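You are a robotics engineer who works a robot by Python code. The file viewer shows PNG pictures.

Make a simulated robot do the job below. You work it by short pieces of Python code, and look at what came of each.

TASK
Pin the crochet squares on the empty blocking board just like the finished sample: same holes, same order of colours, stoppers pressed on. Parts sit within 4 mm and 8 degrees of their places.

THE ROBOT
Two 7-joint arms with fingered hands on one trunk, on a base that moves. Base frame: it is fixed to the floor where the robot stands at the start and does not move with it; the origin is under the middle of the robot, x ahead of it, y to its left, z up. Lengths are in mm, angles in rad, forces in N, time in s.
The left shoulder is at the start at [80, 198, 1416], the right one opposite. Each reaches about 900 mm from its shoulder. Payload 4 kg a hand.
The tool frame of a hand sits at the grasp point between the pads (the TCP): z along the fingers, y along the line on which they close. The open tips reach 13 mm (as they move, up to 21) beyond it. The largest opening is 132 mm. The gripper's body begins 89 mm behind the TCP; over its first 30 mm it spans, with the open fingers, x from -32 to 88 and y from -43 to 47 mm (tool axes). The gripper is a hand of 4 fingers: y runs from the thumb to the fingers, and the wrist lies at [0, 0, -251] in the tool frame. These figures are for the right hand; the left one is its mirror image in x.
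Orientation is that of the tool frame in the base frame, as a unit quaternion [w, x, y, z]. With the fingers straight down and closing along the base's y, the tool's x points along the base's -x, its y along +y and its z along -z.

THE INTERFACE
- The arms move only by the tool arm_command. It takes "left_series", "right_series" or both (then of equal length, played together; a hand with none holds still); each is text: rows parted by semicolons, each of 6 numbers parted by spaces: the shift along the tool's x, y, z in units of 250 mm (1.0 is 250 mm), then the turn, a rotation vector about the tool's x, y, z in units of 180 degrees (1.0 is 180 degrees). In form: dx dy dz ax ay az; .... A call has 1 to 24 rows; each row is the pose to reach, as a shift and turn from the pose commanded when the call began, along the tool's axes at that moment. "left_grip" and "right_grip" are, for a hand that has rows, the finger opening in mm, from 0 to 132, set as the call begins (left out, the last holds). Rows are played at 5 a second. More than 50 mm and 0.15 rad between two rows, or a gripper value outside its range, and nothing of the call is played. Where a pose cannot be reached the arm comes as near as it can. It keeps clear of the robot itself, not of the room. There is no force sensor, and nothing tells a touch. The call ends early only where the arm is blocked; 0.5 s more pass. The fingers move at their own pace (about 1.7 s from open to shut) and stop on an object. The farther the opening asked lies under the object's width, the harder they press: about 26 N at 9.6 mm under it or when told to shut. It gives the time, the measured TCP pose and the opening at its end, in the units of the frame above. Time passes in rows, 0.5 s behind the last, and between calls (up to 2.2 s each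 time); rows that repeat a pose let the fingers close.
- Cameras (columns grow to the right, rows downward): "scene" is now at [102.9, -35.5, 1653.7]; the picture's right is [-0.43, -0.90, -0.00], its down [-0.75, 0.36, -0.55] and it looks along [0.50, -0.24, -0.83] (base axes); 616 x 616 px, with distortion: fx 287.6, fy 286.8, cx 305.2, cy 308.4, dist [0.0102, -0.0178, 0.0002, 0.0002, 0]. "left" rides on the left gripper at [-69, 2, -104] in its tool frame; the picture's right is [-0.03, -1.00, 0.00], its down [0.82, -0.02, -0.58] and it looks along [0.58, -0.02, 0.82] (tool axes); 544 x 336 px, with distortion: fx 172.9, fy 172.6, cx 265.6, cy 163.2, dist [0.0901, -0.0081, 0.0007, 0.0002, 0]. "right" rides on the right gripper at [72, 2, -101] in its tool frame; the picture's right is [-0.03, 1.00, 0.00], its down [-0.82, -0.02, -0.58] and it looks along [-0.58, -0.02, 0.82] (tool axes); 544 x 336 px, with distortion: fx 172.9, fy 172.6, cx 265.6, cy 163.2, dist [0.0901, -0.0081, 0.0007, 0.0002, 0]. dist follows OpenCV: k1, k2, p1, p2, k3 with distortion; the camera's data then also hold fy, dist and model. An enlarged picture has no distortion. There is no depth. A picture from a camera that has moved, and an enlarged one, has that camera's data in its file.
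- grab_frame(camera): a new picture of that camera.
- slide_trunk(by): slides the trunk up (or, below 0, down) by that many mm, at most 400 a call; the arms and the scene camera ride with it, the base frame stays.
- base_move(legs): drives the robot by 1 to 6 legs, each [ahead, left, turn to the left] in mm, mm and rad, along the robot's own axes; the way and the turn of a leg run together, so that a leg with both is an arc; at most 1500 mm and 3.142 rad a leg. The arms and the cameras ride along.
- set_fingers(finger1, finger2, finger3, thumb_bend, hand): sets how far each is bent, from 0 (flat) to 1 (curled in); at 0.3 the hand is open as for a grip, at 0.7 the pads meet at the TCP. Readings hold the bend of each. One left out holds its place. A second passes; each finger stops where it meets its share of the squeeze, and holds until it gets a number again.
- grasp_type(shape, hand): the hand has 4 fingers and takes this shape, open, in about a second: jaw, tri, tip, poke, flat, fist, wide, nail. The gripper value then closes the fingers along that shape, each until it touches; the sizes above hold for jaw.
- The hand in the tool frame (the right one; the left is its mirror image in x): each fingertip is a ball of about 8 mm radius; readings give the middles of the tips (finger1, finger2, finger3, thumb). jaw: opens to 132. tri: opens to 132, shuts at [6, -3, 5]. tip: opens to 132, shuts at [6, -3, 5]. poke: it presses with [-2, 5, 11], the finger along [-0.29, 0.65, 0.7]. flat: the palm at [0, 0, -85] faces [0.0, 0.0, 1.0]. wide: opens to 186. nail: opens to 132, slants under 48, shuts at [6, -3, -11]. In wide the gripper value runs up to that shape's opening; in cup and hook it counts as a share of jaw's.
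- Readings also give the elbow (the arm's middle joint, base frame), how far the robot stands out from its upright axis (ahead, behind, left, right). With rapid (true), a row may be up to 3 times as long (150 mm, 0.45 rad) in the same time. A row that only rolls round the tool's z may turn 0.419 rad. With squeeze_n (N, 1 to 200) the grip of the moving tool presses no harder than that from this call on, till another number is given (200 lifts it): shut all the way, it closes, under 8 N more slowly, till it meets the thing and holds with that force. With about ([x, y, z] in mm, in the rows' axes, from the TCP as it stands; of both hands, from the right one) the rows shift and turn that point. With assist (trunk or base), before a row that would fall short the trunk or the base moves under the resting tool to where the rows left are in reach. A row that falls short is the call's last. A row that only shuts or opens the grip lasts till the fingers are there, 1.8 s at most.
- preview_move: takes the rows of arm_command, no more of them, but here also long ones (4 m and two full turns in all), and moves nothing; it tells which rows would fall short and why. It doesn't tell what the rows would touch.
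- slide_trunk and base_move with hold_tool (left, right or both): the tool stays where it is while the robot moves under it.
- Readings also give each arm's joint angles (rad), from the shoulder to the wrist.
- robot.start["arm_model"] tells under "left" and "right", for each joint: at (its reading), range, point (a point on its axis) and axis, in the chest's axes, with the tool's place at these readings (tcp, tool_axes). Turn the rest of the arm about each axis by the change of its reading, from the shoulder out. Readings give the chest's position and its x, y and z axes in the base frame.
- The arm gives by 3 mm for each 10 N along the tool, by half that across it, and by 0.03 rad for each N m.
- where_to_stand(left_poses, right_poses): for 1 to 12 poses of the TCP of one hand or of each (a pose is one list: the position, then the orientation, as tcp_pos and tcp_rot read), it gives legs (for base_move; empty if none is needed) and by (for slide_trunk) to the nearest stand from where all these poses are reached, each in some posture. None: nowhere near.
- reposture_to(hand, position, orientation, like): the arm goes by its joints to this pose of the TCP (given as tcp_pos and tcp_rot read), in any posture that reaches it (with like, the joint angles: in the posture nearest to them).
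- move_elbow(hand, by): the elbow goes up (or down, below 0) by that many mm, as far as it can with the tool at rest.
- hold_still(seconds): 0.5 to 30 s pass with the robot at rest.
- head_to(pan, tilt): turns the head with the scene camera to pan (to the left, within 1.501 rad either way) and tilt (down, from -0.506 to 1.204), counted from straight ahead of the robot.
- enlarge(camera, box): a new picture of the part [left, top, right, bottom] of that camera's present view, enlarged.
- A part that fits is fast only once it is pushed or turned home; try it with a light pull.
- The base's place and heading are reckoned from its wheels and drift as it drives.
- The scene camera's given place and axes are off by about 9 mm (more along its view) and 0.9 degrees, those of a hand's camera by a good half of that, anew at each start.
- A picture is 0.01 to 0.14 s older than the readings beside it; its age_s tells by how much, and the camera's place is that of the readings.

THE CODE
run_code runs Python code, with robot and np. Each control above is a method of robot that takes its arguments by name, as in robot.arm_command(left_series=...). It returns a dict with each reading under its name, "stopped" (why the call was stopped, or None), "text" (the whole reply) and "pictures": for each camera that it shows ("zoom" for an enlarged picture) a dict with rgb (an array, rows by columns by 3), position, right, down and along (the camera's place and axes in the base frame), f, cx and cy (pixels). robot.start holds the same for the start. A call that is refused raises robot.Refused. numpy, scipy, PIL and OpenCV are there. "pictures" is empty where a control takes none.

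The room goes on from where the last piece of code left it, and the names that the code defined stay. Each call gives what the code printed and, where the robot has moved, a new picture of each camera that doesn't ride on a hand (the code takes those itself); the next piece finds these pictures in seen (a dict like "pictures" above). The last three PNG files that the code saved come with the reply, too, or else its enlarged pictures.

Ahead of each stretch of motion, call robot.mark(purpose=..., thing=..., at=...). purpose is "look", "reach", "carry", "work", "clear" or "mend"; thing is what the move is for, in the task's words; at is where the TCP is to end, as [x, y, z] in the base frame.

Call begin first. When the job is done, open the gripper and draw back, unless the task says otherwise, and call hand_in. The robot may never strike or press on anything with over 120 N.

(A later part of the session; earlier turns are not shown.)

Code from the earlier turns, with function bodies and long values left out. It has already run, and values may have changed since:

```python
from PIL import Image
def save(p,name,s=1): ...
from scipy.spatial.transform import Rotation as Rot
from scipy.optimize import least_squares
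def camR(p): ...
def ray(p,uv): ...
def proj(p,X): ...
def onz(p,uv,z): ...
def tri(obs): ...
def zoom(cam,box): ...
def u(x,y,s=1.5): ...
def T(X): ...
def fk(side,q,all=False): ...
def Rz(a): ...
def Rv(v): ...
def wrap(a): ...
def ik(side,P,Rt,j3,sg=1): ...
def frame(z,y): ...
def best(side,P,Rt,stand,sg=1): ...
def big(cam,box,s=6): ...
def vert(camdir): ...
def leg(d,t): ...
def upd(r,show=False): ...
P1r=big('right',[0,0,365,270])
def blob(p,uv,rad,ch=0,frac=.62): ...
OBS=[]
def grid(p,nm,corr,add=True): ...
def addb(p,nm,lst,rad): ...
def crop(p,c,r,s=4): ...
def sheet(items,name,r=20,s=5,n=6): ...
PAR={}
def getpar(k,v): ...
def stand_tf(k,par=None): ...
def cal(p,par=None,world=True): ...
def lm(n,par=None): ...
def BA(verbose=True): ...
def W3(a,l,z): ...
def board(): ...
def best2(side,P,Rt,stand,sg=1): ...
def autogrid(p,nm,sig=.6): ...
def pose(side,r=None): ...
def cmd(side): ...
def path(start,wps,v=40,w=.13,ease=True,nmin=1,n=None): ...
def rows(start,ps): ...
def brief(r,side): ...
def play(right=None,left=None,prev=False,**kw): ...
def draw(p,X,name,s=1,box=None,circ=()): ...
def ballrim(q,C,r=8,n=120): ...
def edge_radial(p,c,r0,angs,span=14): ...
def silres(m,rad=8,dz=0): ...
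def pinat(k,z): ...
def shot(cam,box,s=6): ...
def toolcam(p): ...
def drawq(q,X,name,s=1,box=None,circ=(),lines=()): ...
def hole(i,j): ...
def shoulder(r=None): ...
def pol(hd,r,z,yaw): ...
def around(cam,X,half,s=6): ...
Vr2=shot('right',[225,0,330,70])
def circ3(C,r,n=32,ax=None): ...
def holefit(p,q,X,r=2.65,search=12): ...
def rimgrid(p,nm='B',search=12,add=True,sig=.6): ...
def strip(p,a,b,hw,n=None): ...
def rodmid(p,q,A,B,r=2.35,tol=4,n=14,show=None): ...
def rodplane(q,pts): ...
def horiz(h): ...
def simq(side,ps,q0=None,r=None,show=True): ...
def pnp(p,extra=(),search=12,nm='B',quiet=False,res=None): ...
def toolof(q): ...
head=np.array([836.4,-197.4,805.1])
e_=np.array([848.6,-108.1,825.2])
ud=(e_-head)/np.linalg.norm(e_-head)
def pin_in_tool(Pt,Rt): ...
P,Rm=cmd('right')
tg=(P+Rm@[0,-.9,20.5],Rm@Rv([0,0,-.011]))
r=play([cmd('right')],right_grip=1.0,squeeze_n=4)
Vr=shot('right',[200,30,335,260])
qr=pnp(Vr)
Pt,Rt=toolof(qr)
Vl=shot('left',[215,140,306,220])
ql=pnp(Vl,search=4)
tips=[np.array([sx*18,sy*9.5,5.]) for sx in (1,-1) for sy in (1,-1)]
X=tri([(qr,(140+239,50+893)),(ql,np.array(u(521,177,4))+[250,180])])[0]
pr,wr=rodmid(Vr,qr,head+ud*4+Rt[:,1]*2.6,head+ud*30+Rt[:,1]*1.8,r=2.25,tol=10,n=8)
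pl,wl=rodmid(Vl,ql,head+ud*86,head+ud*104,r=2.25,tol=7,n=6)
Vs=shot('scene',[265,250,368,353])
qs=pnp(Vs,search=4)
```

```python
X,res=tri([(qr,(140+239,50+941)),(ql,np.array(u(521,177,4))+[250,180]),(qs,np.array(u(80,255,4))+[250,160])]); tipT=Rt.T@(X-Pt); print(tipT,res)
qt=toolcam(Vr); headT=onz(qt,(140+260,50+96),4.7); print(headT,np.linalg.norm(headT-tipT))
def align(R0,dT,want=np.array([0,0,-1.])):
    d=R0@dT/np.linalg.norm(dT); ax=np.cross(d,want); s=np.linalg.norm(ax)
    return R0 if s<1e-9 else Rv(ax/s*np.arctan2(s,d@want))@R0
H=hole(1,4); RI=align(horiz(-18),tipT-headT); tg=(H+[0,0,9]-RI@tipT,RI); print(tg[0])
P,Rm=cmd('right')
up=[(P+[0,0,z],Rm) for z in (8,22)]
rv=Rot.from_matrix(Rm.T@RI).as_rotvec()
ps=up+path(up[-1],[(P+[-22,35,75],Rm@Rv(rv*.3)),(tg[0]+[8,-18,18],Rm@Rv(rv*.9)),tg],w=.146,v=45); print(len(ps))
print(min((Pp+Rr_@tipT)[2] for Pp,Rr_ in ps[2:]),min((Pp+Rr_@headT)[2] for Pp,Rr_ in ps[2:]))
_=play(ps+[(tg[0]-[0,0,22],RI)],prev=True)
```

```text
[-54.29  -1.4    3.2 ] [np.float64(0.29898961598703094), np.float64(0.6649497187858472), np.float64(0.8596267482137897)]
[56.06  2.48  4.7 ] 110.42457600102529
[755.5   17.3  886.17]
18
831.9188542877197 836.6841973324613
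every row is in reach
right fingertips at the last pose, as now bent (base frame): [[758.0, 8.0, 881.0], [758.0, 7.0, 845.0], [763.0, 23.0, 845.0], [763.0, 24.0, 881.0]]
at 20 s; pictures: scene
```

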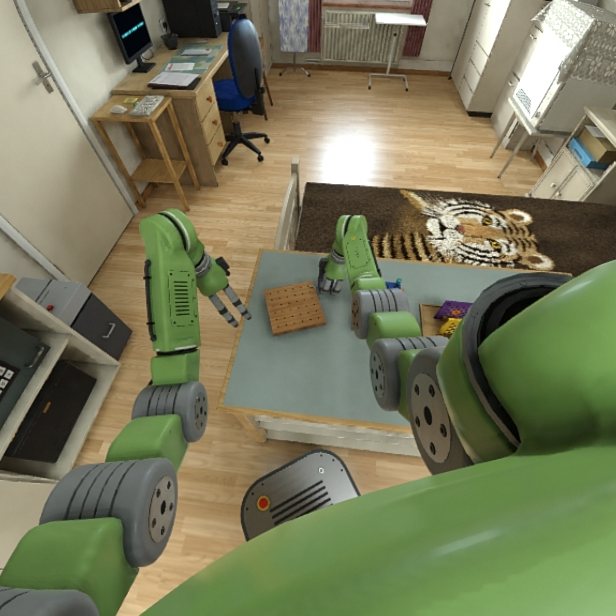

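```python
robot.mark(purpose='mend',thing='fallen pin',at=list(map(float,tg[0])))
r=play(ps); print(r['right_fingertips'])
def views(X,cams=('right','left','scene')):
    out={}
    for c in cams:
        p=around(c,X,{'right':10,'left':8,'scene':8}[c]); out[c]=pnp(p,search=14 if c=='right' else 5)
    return out
def showrod(V,A,B,name='a.png',X=(),hh=560):
    ims=[]
    for c,q in V.items():
        uv=proj(q,np.array([A,B]+list(X))); lo=uv.min(0)-35; hi=uv.max(0)+35; s=min(hh/(hi[1]-lo[1]),420/(hi[0]-lo[0]))
        im=drawq(q,[A,B]+list(X),None,s,box=(*lo,*hi)); ims.append(im)
    out=Image.new('RGB',(sum(i.width for i in ims),max(i.height for i in ims))); x=0
    for i in ims: out.paste(i,(x,0)); x+=i.width
    out.save(name)
V=views([hole(0,5),hole(3,5),hole(0,2),hole(3,2),H+[0,0,120]]); Pt,Rt=toolof(V['right'])
print(Pt+Rt@tipT-H,Pt+Rt@headT-H)
showrod(V,Pt+Rt@tipT,Pt+Rt@headT,X=[H],hh=800); showrod(V,Pt+Rt@tipT,H,'b.png')
```

```text
right t=24.9 tcp [756.6  16.5 884.8] grip 0.2 q [-0.53 -0.2   0.28  1.12  1.    1.3   0.02] | off cmd [ 1.1  -0.8  -1.37] mm [-0.58  5.18 -2.75] mrad
[[17.9, 8.9, 4.5], [-17.8, 8.2, 5.7], [-18.0, -9.0, 6.0], [17.7, -7.0, 4.7]]
right 13 holes, shift [1.84 3.64] radius 2.69
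  pnp [-0.54 -0.65 -0.42  0.32  1.01 -0.  ] rms 0.10
left 23 holes, shift [ 0.65 -0.16] radius 2.64
  pnp [-0.33  0.19 -0.71  0.23  0.14  0.52] rms 0.07
scene 28 holes, shift [ 0.82 -0.06] radius 2.59
  pnp [ 0.09  0.13  0.49  0.12 -0.58 -0.44] rms 0.06
[-0.22 -0.4   8.84] [  0.59  -0.06 119.26]
at 25 s; pictures: scene, a.png, b.png
```

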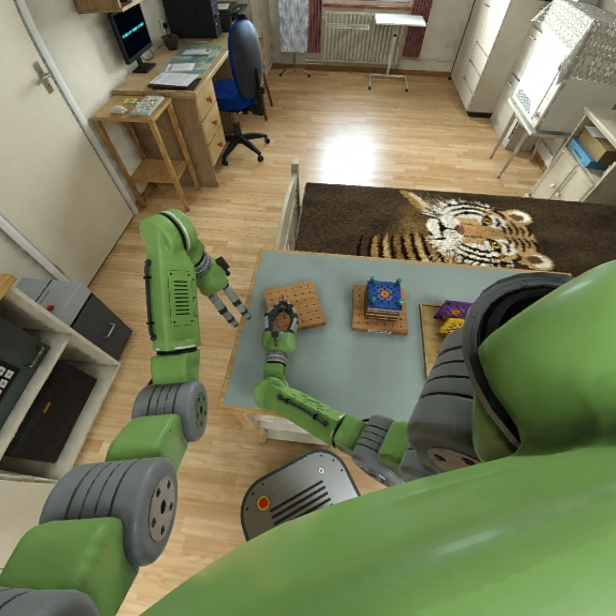

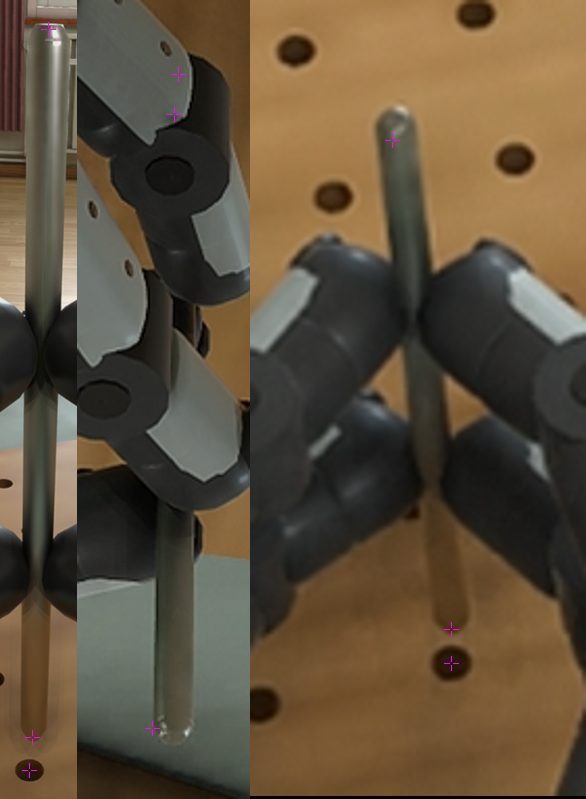

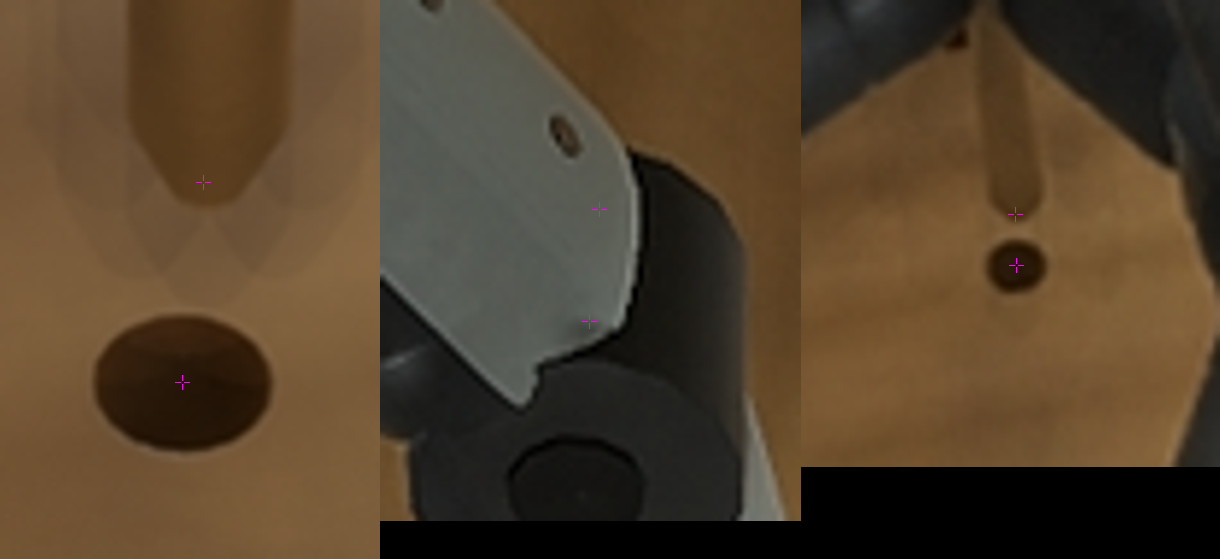

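```python
def fitrod(V,tip,head,spans,ends=(),Lp=110.,tol=6,it=2):
    """spans: {cam:[(s0,s1)]} in mm from the point; ends: (cam,'tip'|'head',uv)"""
    for k in range(it):
        d=(head-tip)/np.linalg.norm(head-tip); ob=[]
        for c,sp in spans.items():
            for s0,s1 in sp:
                pts,w=rodmid(V[c],V[c],tip+d*s0,tip+d*s1,r=2.25,tol=tol if k==0 else 3,n=max(3,int((s1-s0)/3)))
                if len(pts): 
                    ok=abs(w-2.25)<.22
                    if ok.any(): ob.append((c,ray(V[c],pts[ok])))
        def f(x):
            t=x[:3]; dd=np.r_[x[3:5],1.]; dd/=np.linalg.norm(dd); out=[]
            for c,rs in ob:
                nrm=np.cross(t-V[c]['position'],dd); nrm/=np.linalg.norm(nrm); out.append(rs@nrm*V[c]['f']/.5)
            for c,w,uv in ends: out.append((proj(V[c],t+(dd*Lp if w=='head' else 0))-uv)/.6)
            out.append((t-tip)/3); out.append((t+dd*Lp-head)/4)
            return np.concatenate(out)
        s=least_squares(f,np.r_[tip,d[:2]/d[2]],loss='soft_l1',x_scale=[1,1,1,.01,.01]); dd=np.r_[s.x[3:5],1.]; dd/=np.linalg.norm(dd)
        tip,head=s.x[:3],s.x[:3]+dd*Lp
    sd=np.sqrt(np.diag(np.linalg.inv(s.jac.T@s.jac)))
    print('  rod: pts',[(c,len(r_)) for c,r_ in ob],'rms %.2f'%np.sqrt((s.fun**2).mean()),'sd',sd*[1,1,1,110,110])
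    return tip,head
t0,h0=Pt+Rt@tipT,Pt+Rt@(headT+[0,0,2.7])
t1,h1=fitrod(V,t0,h0,{'right':[(6,26),(44,62),(82,106)],'left':[(80,106)],'scene':[(6,24),(46,60),(84,104)]})
print(t1-H,h1-H,Rt.T@(t1-Pt),Rt.T@(h1-Pt))
sheet([(V[c],proj(V[c],X),c) for X in (h1,t1) for c in V],'a.png',r=25,s=5,n=3)
```

```text
rod: pts [('right', 6), ('right', 6), ('right', 8), ('left', 8), ('scene', 5), ('scene', 3), ('scene', 6)] rms 1.60 sd [0.54 0.18 2.4  0.63 0.23]
[ 0.51 -0.66  9.  ] [  3.37  -1.2  118.96] [-54.14  -1.37   3.97] [55.72  2.68  7.69]
at 25 s; pictures: a.png
```

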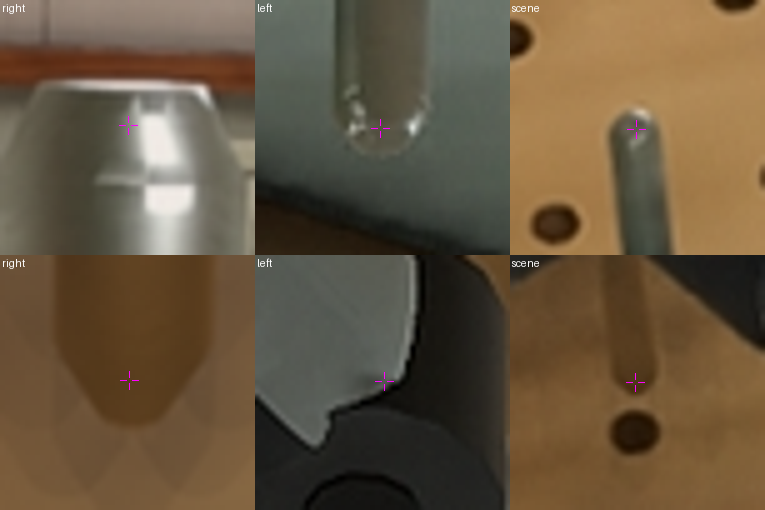

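```python
E_=[('right','head',proj(V['right'],h1)+[-1,-8]),('left','head',proj(V['left'],h1)+[.5,1.5]),('scene','head',proj(V['scene'],h1)+[-.3,-1]),('right','tip',proj(V['right'],t1)+[.5,4.2]),('scene','tip',proj(V['scene'],t1)+[-.2,.8])]
for Lp in (110,110.7):
    t2,h2=fitrod(V,t1,h1,{'right':[(6,26),(44,62),(82,106)],'left':[(80,106)],'scene':[(6,24),(46,60),(84,104)]},E_,Lp=Lp)
    print(t2-H,h2-H,Rt.T@(t2-Pt),Rt.T@(h2-Pt))
```

```text
rod: pts [('right', 6), ('right', 6), ('right', 8), ('left', 8), ('scene', 5), ('scene', 3), ('scene', 6)] rms 1.66 sd [0.25 0.09 0.06 0.29 0.12]
[-0.73 -0.28  9.66] [  3.56  -1.21 119.57] [-53.47  -1.32   2.68] [56.33  2.66  7.88]
  rod: pts [('right', 6), ('right', 6), ('right', 8), ('left', 8), ('scene', 5), ('scene', 4), ('scene', 6)] rms 1.60 sd [0.15 0.06 0.05 0.18 0.09]
[-0.2  -0.46  8.95] [  3.5   -1.17 119.58] [-54.19  -1.34   3.24] [56.35  2.64  7.81]
at 25 s; pictures: none, as the robot has not moved
```

```python
P,Rm=cmd('right'); d=np.array([.5,.4,0])
robot.mark(purpose='mend',thing='fallen pin',at=list(map(float,P+d-[0,0,21])))
r=play([(P+d-[0,0,z],Rm) for z in (3,7,12,17,21)]); print(r['right_fingertips'])
V=views([hole(0,5),hole(3,5),hole(0,2),hole(3,2),H+[0,0,120]]); Pt2,Rt2=toolof(V['right']); print(Pt2-Pt)
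showrod(V,H-[0,0,0],H+[0,0,99],hh=800); showrod(V,H+[0,0,10],H,'b.png')
```

```text
right t=26.2 tcp [757.2  17.3 862.7] grip 0.2 q [-0.53 -0.14  0.23  1.03  0.95  1.32  0.1 ] | off cmd [ 1.2  -0.4  -2.47] mm [-0.58  5.18 -2.75] mrad
[[17.9, 8.9, 4.5], [-17.8, 8.2, 5.7], [-17.8, -8.8, 4.8], [17.7, -7.0, 4.7]]
right 5 holes, shift [ 5.4  -1.47] radius 2.68
  pnp [-0.73 -0.   -0.57 -1.27 -1.2   0.01] rms 0.08
left 23 holes, shift [0.65 0.01] radius 2.64
  pnp [-0.26  0.12 -0.66  0.24 -0.04  0.33] rms 0.08
scene 29 holes, shift [ 0.76 -0.06] radius 2.59
  pnp [-0.05  0.1   0.48  0.1  -0.39 -0.47] rms 0.05
[  0.35  -0.31 -21.83]
at 26 s; pictures: scene, a.png, b.png
```

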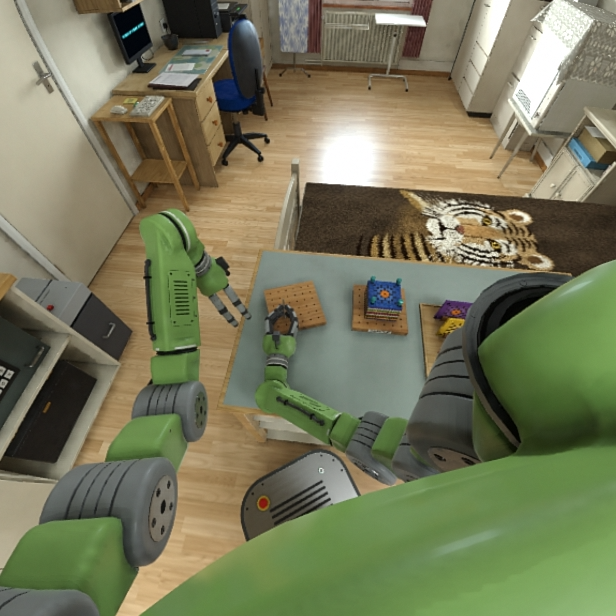

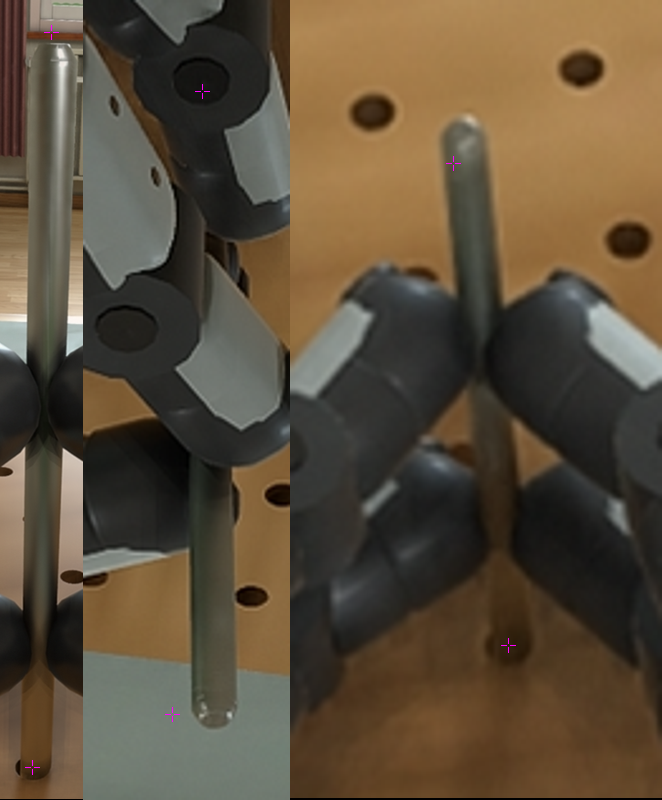

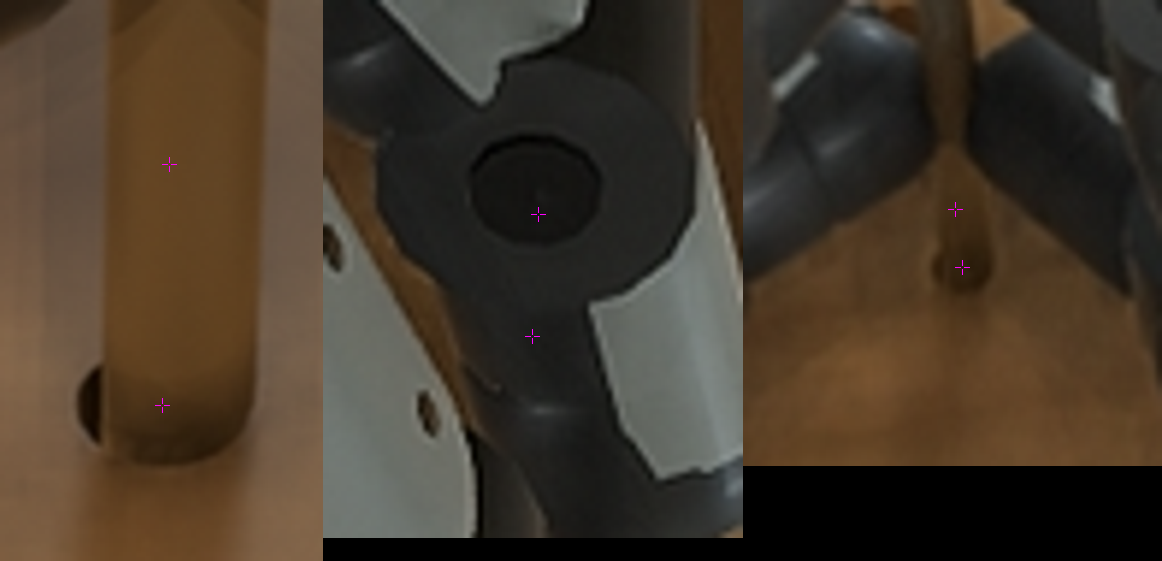

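```python
P,Rm=cmd('right')
robot.mark(purpose='clear',thing='first pin',at=list(map(float,P)))
r=play([(P,Rm)],right_grip=20)
V=views([hole(0,5),hole(3,5),hole(0,2),hole(3,2),H+[0,0,120]])
showrod(V,H-[0,0,0],H+[0,0,95],hh=800); showrod(V,H+[0,0,95],H+[0,0,85],'b.png')
```

```text
right t=27.6 tcp [757.4  17.  863. ] grip 18.2 q [-0.53 -0.14  0.23  1.03  0.95  1.32  0.1 ] | off cmd [ 1.4  -0.7  -2.17] mm [-0.58  5.18 -2.75] mrad
right 13 holes, shift [ 5.55 -1.42] radius 2.66
  pnp [-0.59  0.   -0.5  -1.19 -1.87  0.79] rms 0.13
left 24 holes, shift [ 0.54 -0.18] radius 2.64
  pnp [-0.22  0.21 -0.74  0.28 -0.03  0.36] rms 0.09
scene 32 holes, shift [ 0.57 -0.21] radius 2.58
  pnp [ 0.03  0.04  0.74 -0.06 -0.39 -0.14] rms 0.12
at 28 s; pictures: scene, a.png, b.png
```

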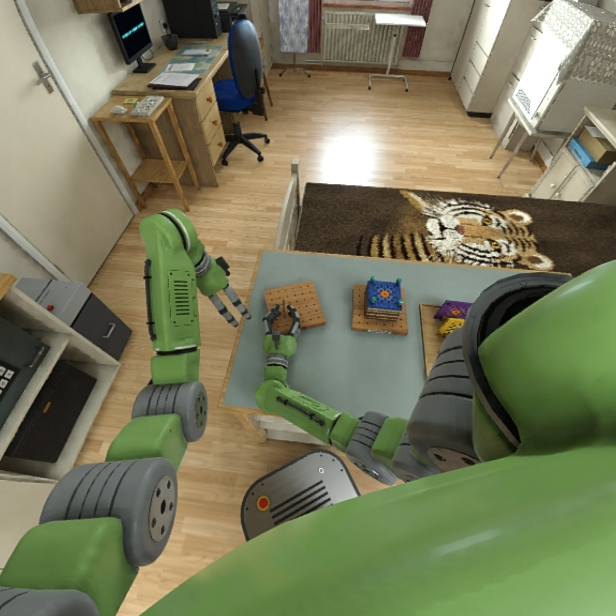

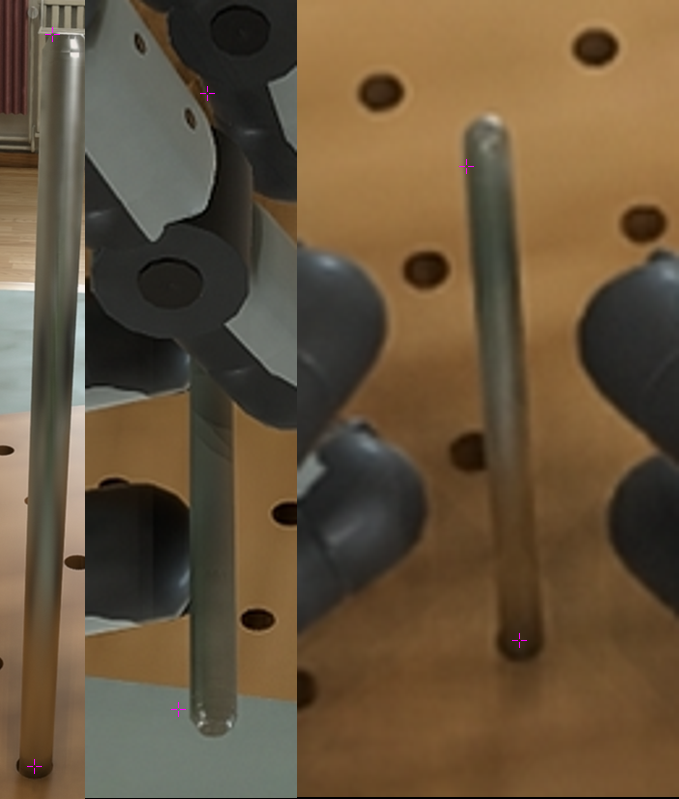

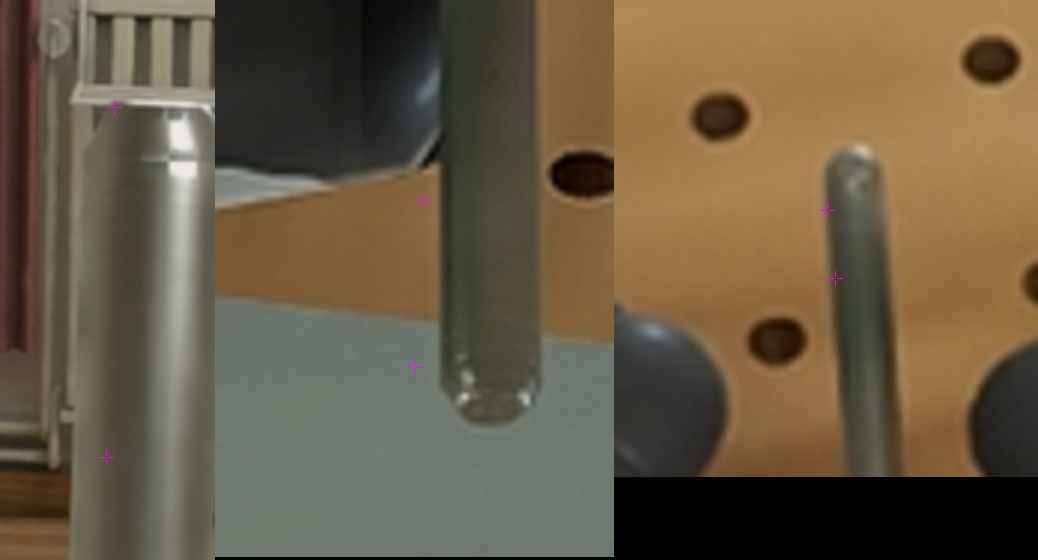

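```python
t3,h3=fitrod(V,H+[-.5,.3,-15],H+[4,-2.5,95],{'right':[(20,105)],'left':[(66,106)],'scene':[(22,104)]},tol=7)
print(t3-H,h3-H)
Ss=shot('scene',[335,250,438,353]); qs=pnp(Ss,nm='S',search=4); Sl=shot('left',[175,175,266,255]); ql=pnp(Sl,nm='S',search=4)
b=PAR['S']; SC=np.array([b[0],b[1],PAR['zb'][0]]); Rs=Rz(b[2])
X=[SC+Rs@[sx*39,sy*39,z] for sx in(1,-1) for sy in (1,-1) for z in (72,80,98)]+[SC+Rs@[sx*50,50,z] for sx in (1,-1) for z in (0,72)]
drawq(ql,X,'a.png',3,box=(60,100,420,400)); 
q1=cal(P1r); drawq(q1,X,'b.png',2.5,box=(1240,1150,1680,1530))
```

```text
rod: pts [('right', 28), ('left', 12), ('scene', 26)] rms 1.70 sd [0.32 0.13 2.4  0.38 0.15]
[ -0.45   0.09 -14.96] [ 4.17 -2.76 94.9 ]
scene 12 holes, shift [ 0.42 -0.2 ] radius 2.61
  pnp [ 0.03  0.06  0.12  0.02 -0.22  0.34] rms 0.05
left 13 holes, shift [ 0.67 -0.21] radius 2.55
  pnp [ 0.22  0.27  0.07  0.33 -1.03 -0.07] rms 0.16
at 28 s; pictures: a.png, b.png
```

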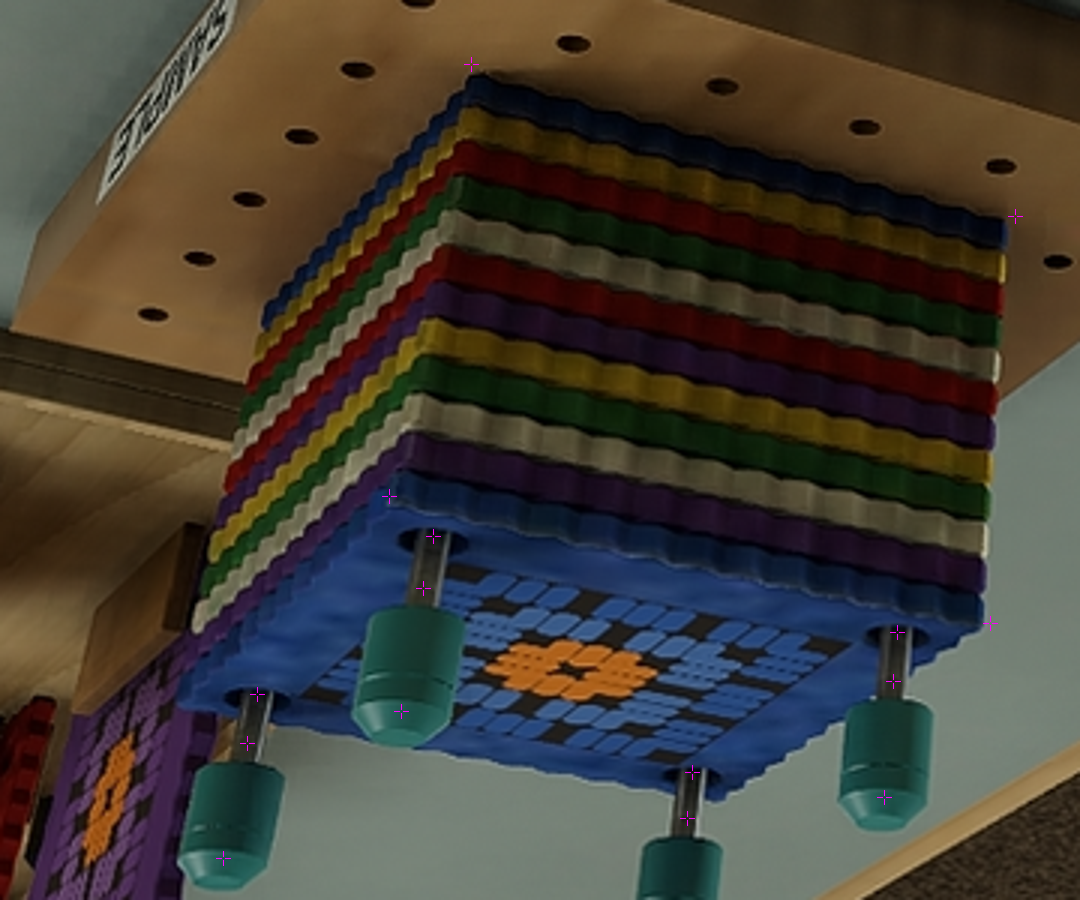

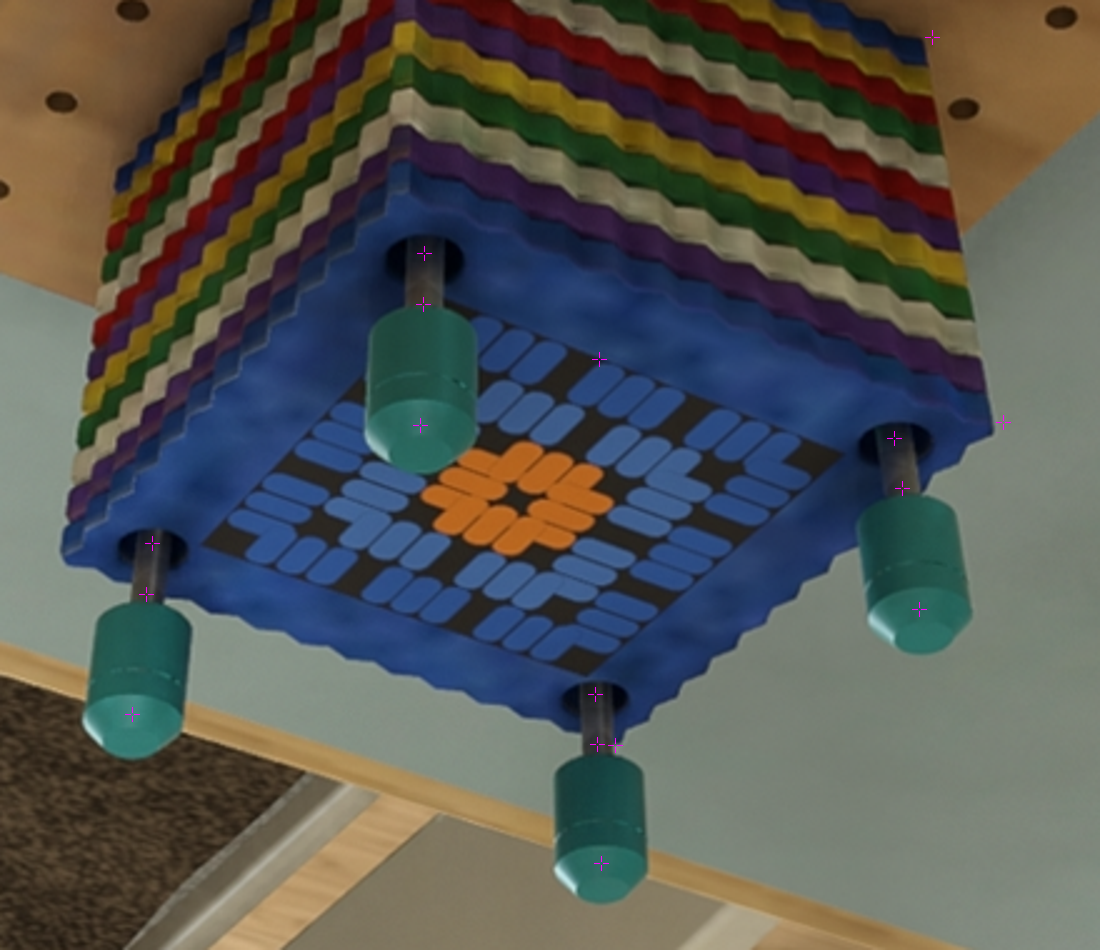

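```python
Pt,Rt=toolof(V['right']); P,Rm=cmd('right'); dP=Pt-P; dR=Rt@Rm.T; print(dP,Rot.from_matrix(dR).as_rotvec()*1e3)
def want(Pw,Rw): return (Pw-dP,dR.T@Rw)   # command that should give this true pose
ax=(h3-t3)/110; R1=align(Rt,np.array([1.,0,0]),ax); G1=(t3+ax*73-5*R1[:,2],R1)
R2=align(R1,np.array([1.,0,0]),np.array([0,0,1.])); G2=(H+[0,0,58]-5*R2[:,2],R2)
robot.mark(purpose='work',thing='first pin',at=list(map(float,G2[0])))
r=play(path(cmd('right'),[want(*G1)],v=10,w=.03),right_grip=13)
Vr=around('right',[hole(0,5),hole(3,5),hole(0,2),hole(3,2),H+[0,0,100]],10); qr=pnp(Vr); Pt,Rt=toolof(qr)
print([Rt.T@(t3+ax*s-Pt) for s in (55,91)])
```

```text
[ 0.24 -1.26 -0.73] [-2.44  6.85 -1.84]
right t=28.9 tcp [757.4  16.6 881.4] grip 12.5 q [-0.53 -0.22  0.3   1.15  1.07  1.26  0.04] | off cmd [ 0.69 -0.02 -0.44] mm [-0.97  1.98 -1.75] mrad
right 8 holes, shift [1.94 6.12] radius 2.70
  pnp [-0.12 -1.27 -0.08 -1.1  -1.08  0.7 ] rms 0.08
[array([-18.17,   1.32,   4.6 ]), array([17.83,  1.26,  4.77])]
at 29 s; pictures: scene, 348_zoom.png, 349_zoom.png, 350_zoom.png
```

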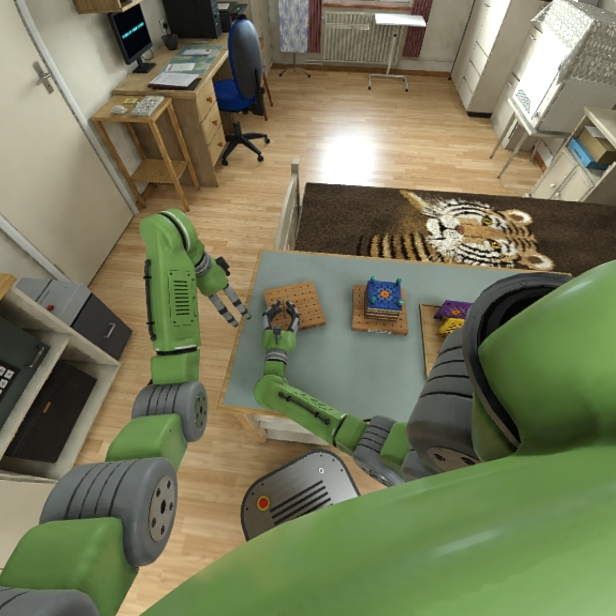

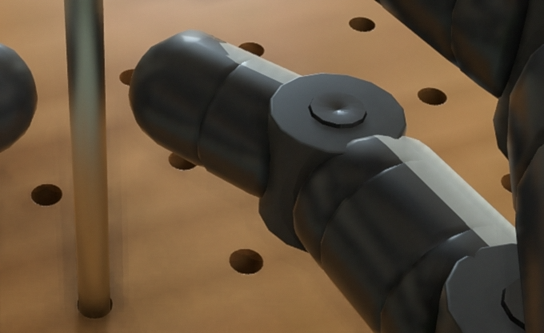

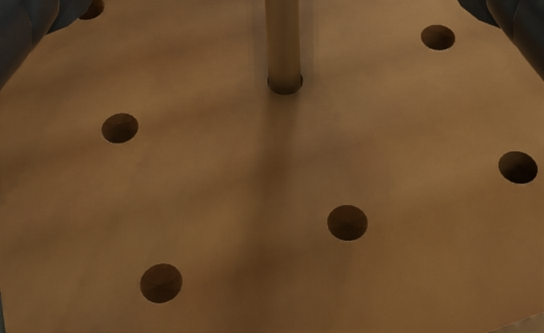

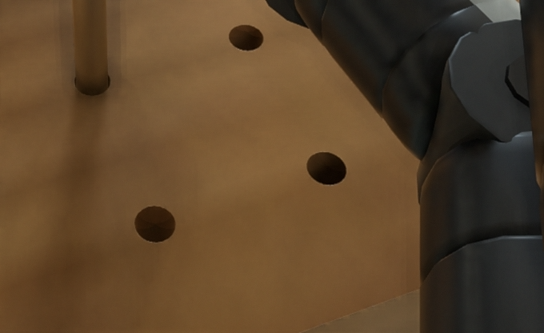

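```python
def blank(): Image.new('RGB',(28,28)).save('z.png')
P,Rm=cmd('right'); dP=Pt-P; dR=Rt@Rm.T
r=play([(P,Rm)],right_grip=0,squeeze_n=14); print(r['right_fingertips'])
R2=align(Rt,Rt.T@ax,np.array([0,0,1.])); P2=H+[0,0,-15]+R2@Rt.T@(Pt-t3)
a=want(P2,R2); r=play([a,(a[0]-[0,0,2],a[1]),(a[0]-[0,0,4.5],a[1])]); print(r['right_fingertips'])
V=views([hole(0,5),hole(3,5),hole(0,2),hole(3,2),H+[0,0,110]])
showrod(V,H-[0,0,0],H+[0,0,95],hh=700)
```

```text
right t=30.4 tcp [757.8  16.2 881.1] grip 0.0 q [-0.52 -0.22  0.3   1.15  1.07  1.26  0.04] | off cmd [ 1.09 -0.42 -0.74] mm [-2.55  0.82 -0.56] mrad
[[18.5, 4.3, 3.5], [-18.0, 2.9, 3.6], [-18.3, -3.3, 2.3], [18.0, -5.7, 4.0]]
right t=31.4 tcp [755.5  19.1 874.9] grip 0.0 q [-0.54 -0.18  0.26  1.09  0.99  1.31  0.09] | off cmd [ 1.41  0.67 -2.25] mm [-1.65  2.4  -1.79] mrad
[[18.5, 4.3, 3.5], [-18.7, 3.8, 3.9], [-18.1, -3.5, 2.7], [18.0, -5.7, 4.0]]
right 3 holes, shift [ 0.46 10.89] radius 2.73
  pnp [-1.17 -1.96  4.47  4.03  6.21  7.19] rms 1.37
left 3 holes, shift [-5.55 -5.58] radius 2.54
  pnp [ 1.13  0.88  0.4  -3.47  2.89  4.87] rms 0.72
scene 11 holes, shift [-2.25  6.31] radius 2.56
  pnp [-0.63 -1.23  1.68  2.92  1.55 32.96] rms 0.29
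at 31 s; pictures: scene, a.png
```

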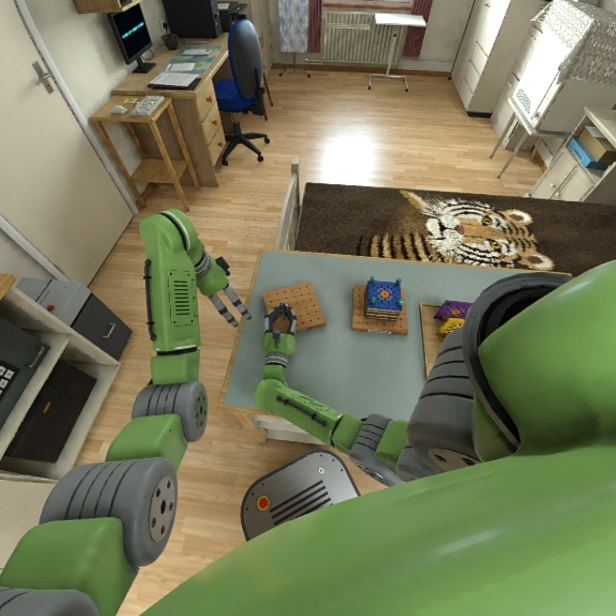

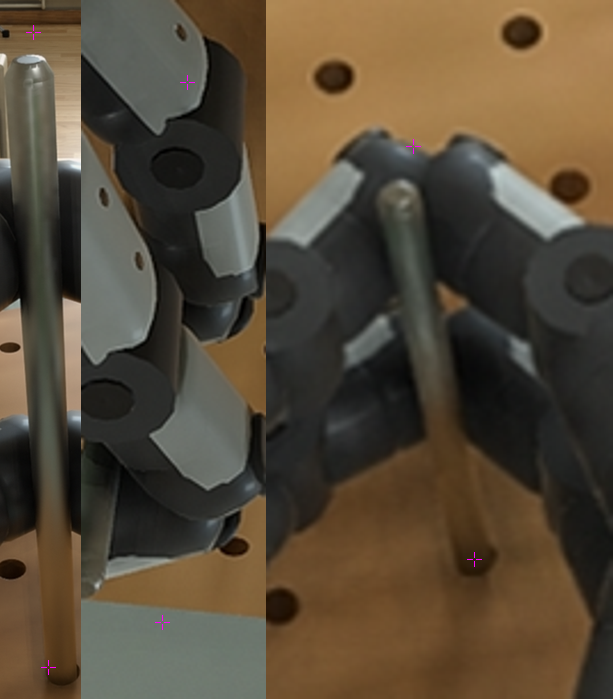

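```python
P,Rm=cmd('right')
robot.mark(purpose='clear',thing='first pin',at=list(map(float,P)))
r=play([(P,Rm)],right_grip=22)
def freeze_board():
    """keep the earlier sightings of the board under an old name"""
    k='B%d'%len([k for k in PAR if isinstance(k,str) and k.startswith('B')]); PAR[k]=PAR['B'].copy()
    for i,o in enumerate(OBS):
        if isinstance(o[1],tuple) and o[1][0]=='B': OBS[i]=(o[0],(k,)+o[1][1:],o[2],o[3])
def refit_board(pics,search=14,its=2):
    for it in range(its):
        ob=[]
        for p in pics:
            q=cal(p); sp=search if it==0 else 4
            for i in range(6):
                for j in range(6):
                    b=holefit(p,q,hole(i,j),search=sp)
                    if b is not None: ob.append((onz(q,b[0],PAR['zb'][0])[:2],(np.array([i,j])-2.5)*PAR['pitch'][0]))
        X=np.array([o[0] for o in ob]);Y=np.array([o[1] for o in ob])
        s=least_squares(lambda b:(Y@Rz(b[2])[:2,:2].T+b[:2]-X).ravel(),PAR['B'],loss='soft_l1',f_scale=.3)
        old=PAR['B'].copy(); PAR['B']=s.x.copy()
        if it==0 or it==its-1: print('board',s.x*[1,1,57.3],'moved',(s.x-old)*[1,1,57.3],len(ob),'holes rms %.2f'%np.std(s.fun))
freeze_board()
corn=[hole(i,j) for i in (0,5) for j in (0,5)]+[H+[0,0,100]]
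Vs=around('scene',corn,8); Vl=around('left',corn,8); refit_board([Vs,Vl],20)
H=hole(1,4); V=views([hole(0,5),hole(3,5),hole(0,2),hole(3,2),H+[0,0,110]])
showrod(V,H-[0,0,0],H+[0,0,95],hh=700)
```

```text
right t=32.4 tcp [754.4  18.  873.8] grip 22.8 q [-0.54 -0.18  0.26  1.09  0.99  1.31  0.09] | off cmd [ 0.31 -0.43 -3.35] mm [-0.03  3.57 -0.61] mrad
board [792.35 -20.24   2.41] moved [-5.91  2.85  2.06] 58 holes rms 3.29
board [792.35 -20.28   2.44] moved [-0.   -0.04  0.03] 53 holes rms 0.31
right 14 holes, shift [-0.02  4.81] radius 2.66
  pnp [ 0.37 -1.1  -1.06 -0.6  -1.78 -1.58] rms 0.10
left 23 holes, shift [ 0.14 -0.3 ] radius 2.66
  pnp [-0.08  0.07 -0.14 -0.13  0.1  -0.51] rms 0.22
scene 29 holes, shift [0.55 0.23] radius 2.61
  pnp [ 0.18  0.    0.7   0.16 -0.53 -0.69] rms 0.14
at 32 s; pictures: scene, a.png
```

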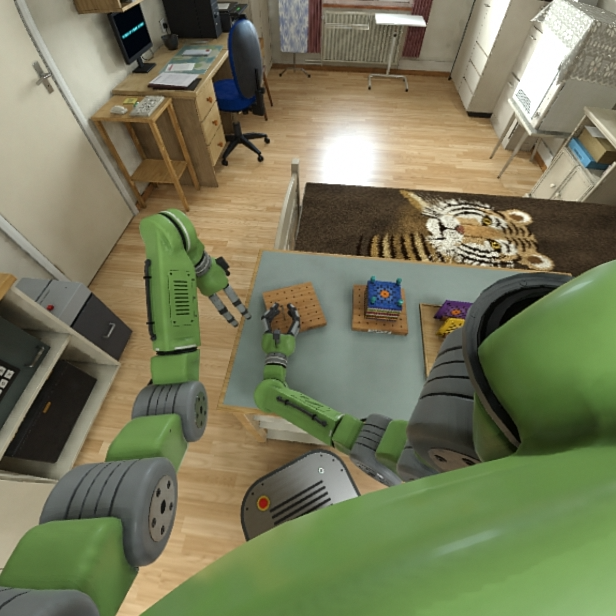

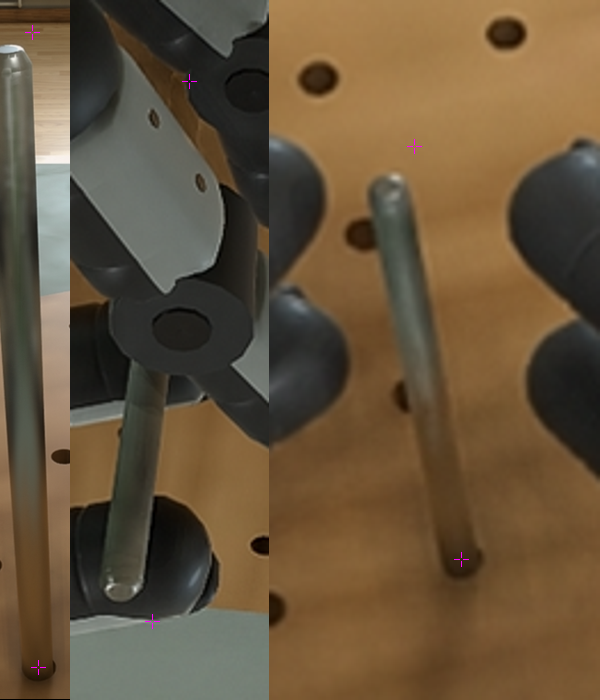

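```python
def headfit(V,guess,uvs):
    X,res=tri([(V[c],uv) for c,uv in uvs.items()]); return X,np.round(res,2)
t4,h4=fitrod(V,H+[.6,-.4,-15],H+[-5,3.5,94],{'right':[(20,105)],'left':[(66,106)],'scene':[(22,104)]},tol=9,it=3)
print(t4-H,h4-H)
sheet([(V[c],proj(V[c],h4),c) for c in V],'a.png',r=28,s=4,n=3)
```

```text
rod: pts [('right', 28), ('left', 12), ('scene', 25)] rms 1.92 sd [0.4  0.15 2.4  0.48 0.16]
[ -0.17  -0.07 -15.33] [-4.46  3.99 94.51]
at 32 s; pictures: a.png
```

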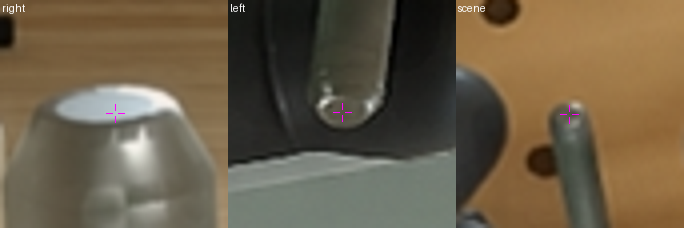

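```python
q=cal(Vr2); ims=[]
for i in (5,4,3,2):
    X=lm(('B1',i,0)); c=proj(q,X); qq=dict(q); qq['rgb']=np.clip((q['rgb']/255.)**.6*330,0,255).astype(np.uint8)
    row=[np.array(drawq(qq,[],None,6,box=(c[0]-22,c[1]-22,int(c[0]-22)+45,int(c[1]-22)+45),circ=[circ3(X-[0,0,D],2.65,40),circ3(X,2.65,40)])) for D in (15,18)]
    ims.append(np.vstack(row))
save(np.hstack(ims),'a.png')
```

```text
at 32 s; pictures: a.png
```

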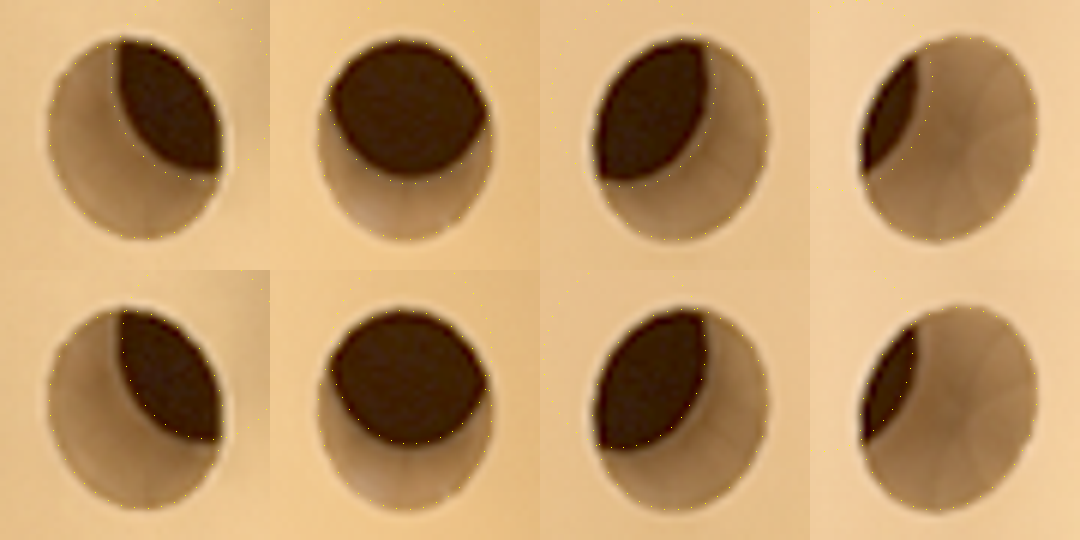

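```python
Pt,Rt=toolof(V['right']); P,Rm=cmd('right'); dP=Pt-P; dR=Rt@Rm.T; print(dP)
h4=h4+[-.3,0,.4]
ball=np.array([-18,-19.3,5.]); Rw=horiz(-18)
G=(h4+[0,0,8+4]-Rw@ball,Rw)
robot.mark(purpose='work',thing='first pin',at=list(map(float,G[0])))
a=want(*G); ps=path(cmd('right'),[(np.r_[P[:2],a[0][2]+2],a[1]),a],v=28)
r=play(ps); print(r['right_fingertips'])
V=views([hole(0,5),hole(3,5),hole(0,2),hole(3,2),H+[0,0,125]]); Pt,Rt=toolof(V['right']); print('ball over head',Pt+Rt@ball-h4)
ims=[]
for c,q in V.items():
    uv=proj(q,h4); k={'right':110,'left':55,'scene':35}[c]; ims.append(np.array(drawq(q,[h4],None,400/(2*k),box=(int(uv[0])-k,int(uv[1])-k,int(uv[0])+k,int(uv[1])+k),circ=[ballrim(q,Pt+Rt@ball,n=50)]).resize((400,400))))
save(np.hstack(ims),'a.png')
```

```text
[-0.03 -0.1  -1.2 ]
right t=34.5 tcp [738.4   4.9 947.6] grip 22.7 q [-0.55 -0.41  0.43  1.38  1.12  1.28 -0.15] | off cmd [ 2.05  0.66 -1.43] mm [-0.71  0.74 -1.86] mrad
[[17.1, 18.8, 5.0], [-18.0, 18.8, 4.7], [-18.5, -19.2, 5.2], [18.7, -19.4, 4.9]]
right 25 holes, shift [5.51 1.82] radius 2.66
  pnp [-0.66 -0.63 -0.43 -0.34 -2.64 -0.62] rms 0.06
left 29 holes, shift [ 0.25 -0.43] radius 2.66
  pnp [-0.05  0.43 -0.44  0.65 -0.05 -0.34] rms 0.06
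scene 21 holes, shift [ 0.41 -0.06] radius 2.58
  pnp [ 0.08  0.11  0.28  0.09 -0.33 -0.24] rms 0.15
ball over head [ 0.92  2.03 12.18]
at 35 s; pictures: scene, a.png
```

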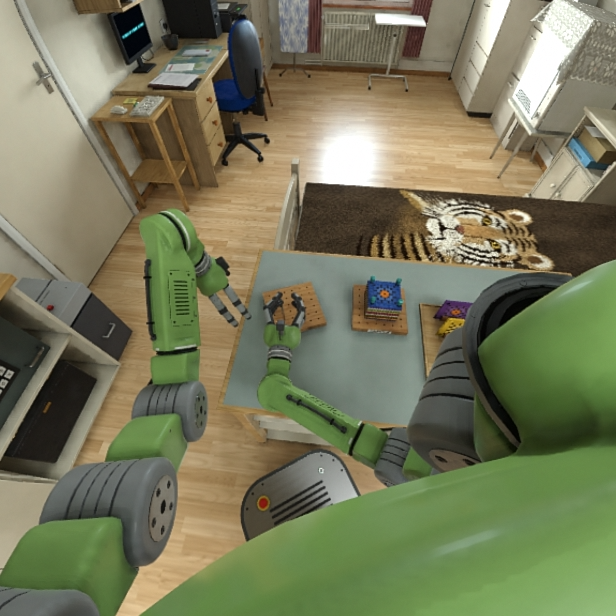

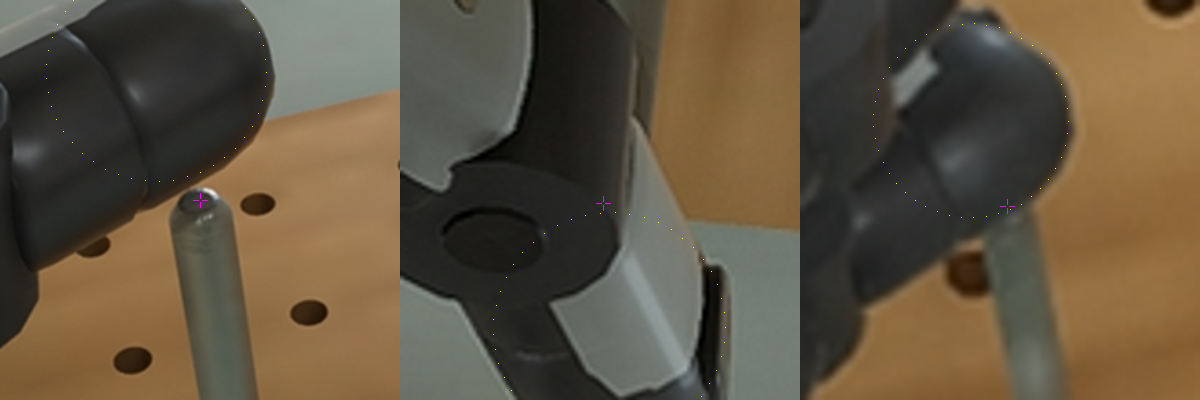

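```python
P,Rm=cmd('right'); a=P+[-.7,-2,-2.5]; b=P+[-.7,-2,-5.2]; c=b+np.r_[(H-h4)[:2],0]
r=play([(a,Rm),(b,Rm),((b+c)/2,Rm),(c,Rm)])
V=views([hole(0,5),hole(3,5),hole(0,2),hole(3,2),H+[0,0,125]]); Pt,Rt=toolof(V['right']); print('ball over hole',Pt+Rt@ball-H)
t5,h5=fitrod(V,H+[0,0,-15],H+[0,0,95],{'right':[(20,100)],'left':[(20,75)],'scene':[(22,95)]},tol=9,it=3); print(t5-H,h5-H)
showrod(V,H,H+[0,0,95],hh=500)
```

```text
right t=35.8 tcp [741.   -0.1 941.1] grip 22.7 q [-0.52 -0.41  0.42  1.37  1.11  1.25 -0.12] | off cmd [ 0.59  1.65 -2.73] mm [-0.48  2.13 -2.08] mrad
right 16 holes, shift [9.26 1.55] radius 2.66
  pnp [-1.7  -0.31 -0.32  0.44 -2.12 -0.94] rms 0.07
left 30 holes, shift [ 0.28 -0.28] radius 2.66
  pnp [-0.13  0.44 -0.41  0.83  0.12 -0.36] rms 0.10
scene 20 holes, shift [ 0.33 -0.03] radius 2.59
  pnp [ 0.03  0.23  0.52  0.27 -0.23 -0.95] rms 0.24
ball over hole [ -1.    -1.6  101.88]
  rod: pts [('right', 26), ('left', 18), ('scene', 21)] rms 0.95 sd [0.12 0.06 2.4  0.26 0.11]
[  0.28  -0.37 -15.  ] [ 0.12 -0.49 95.  ]
at 36 s; pictures: scene, a.png
```

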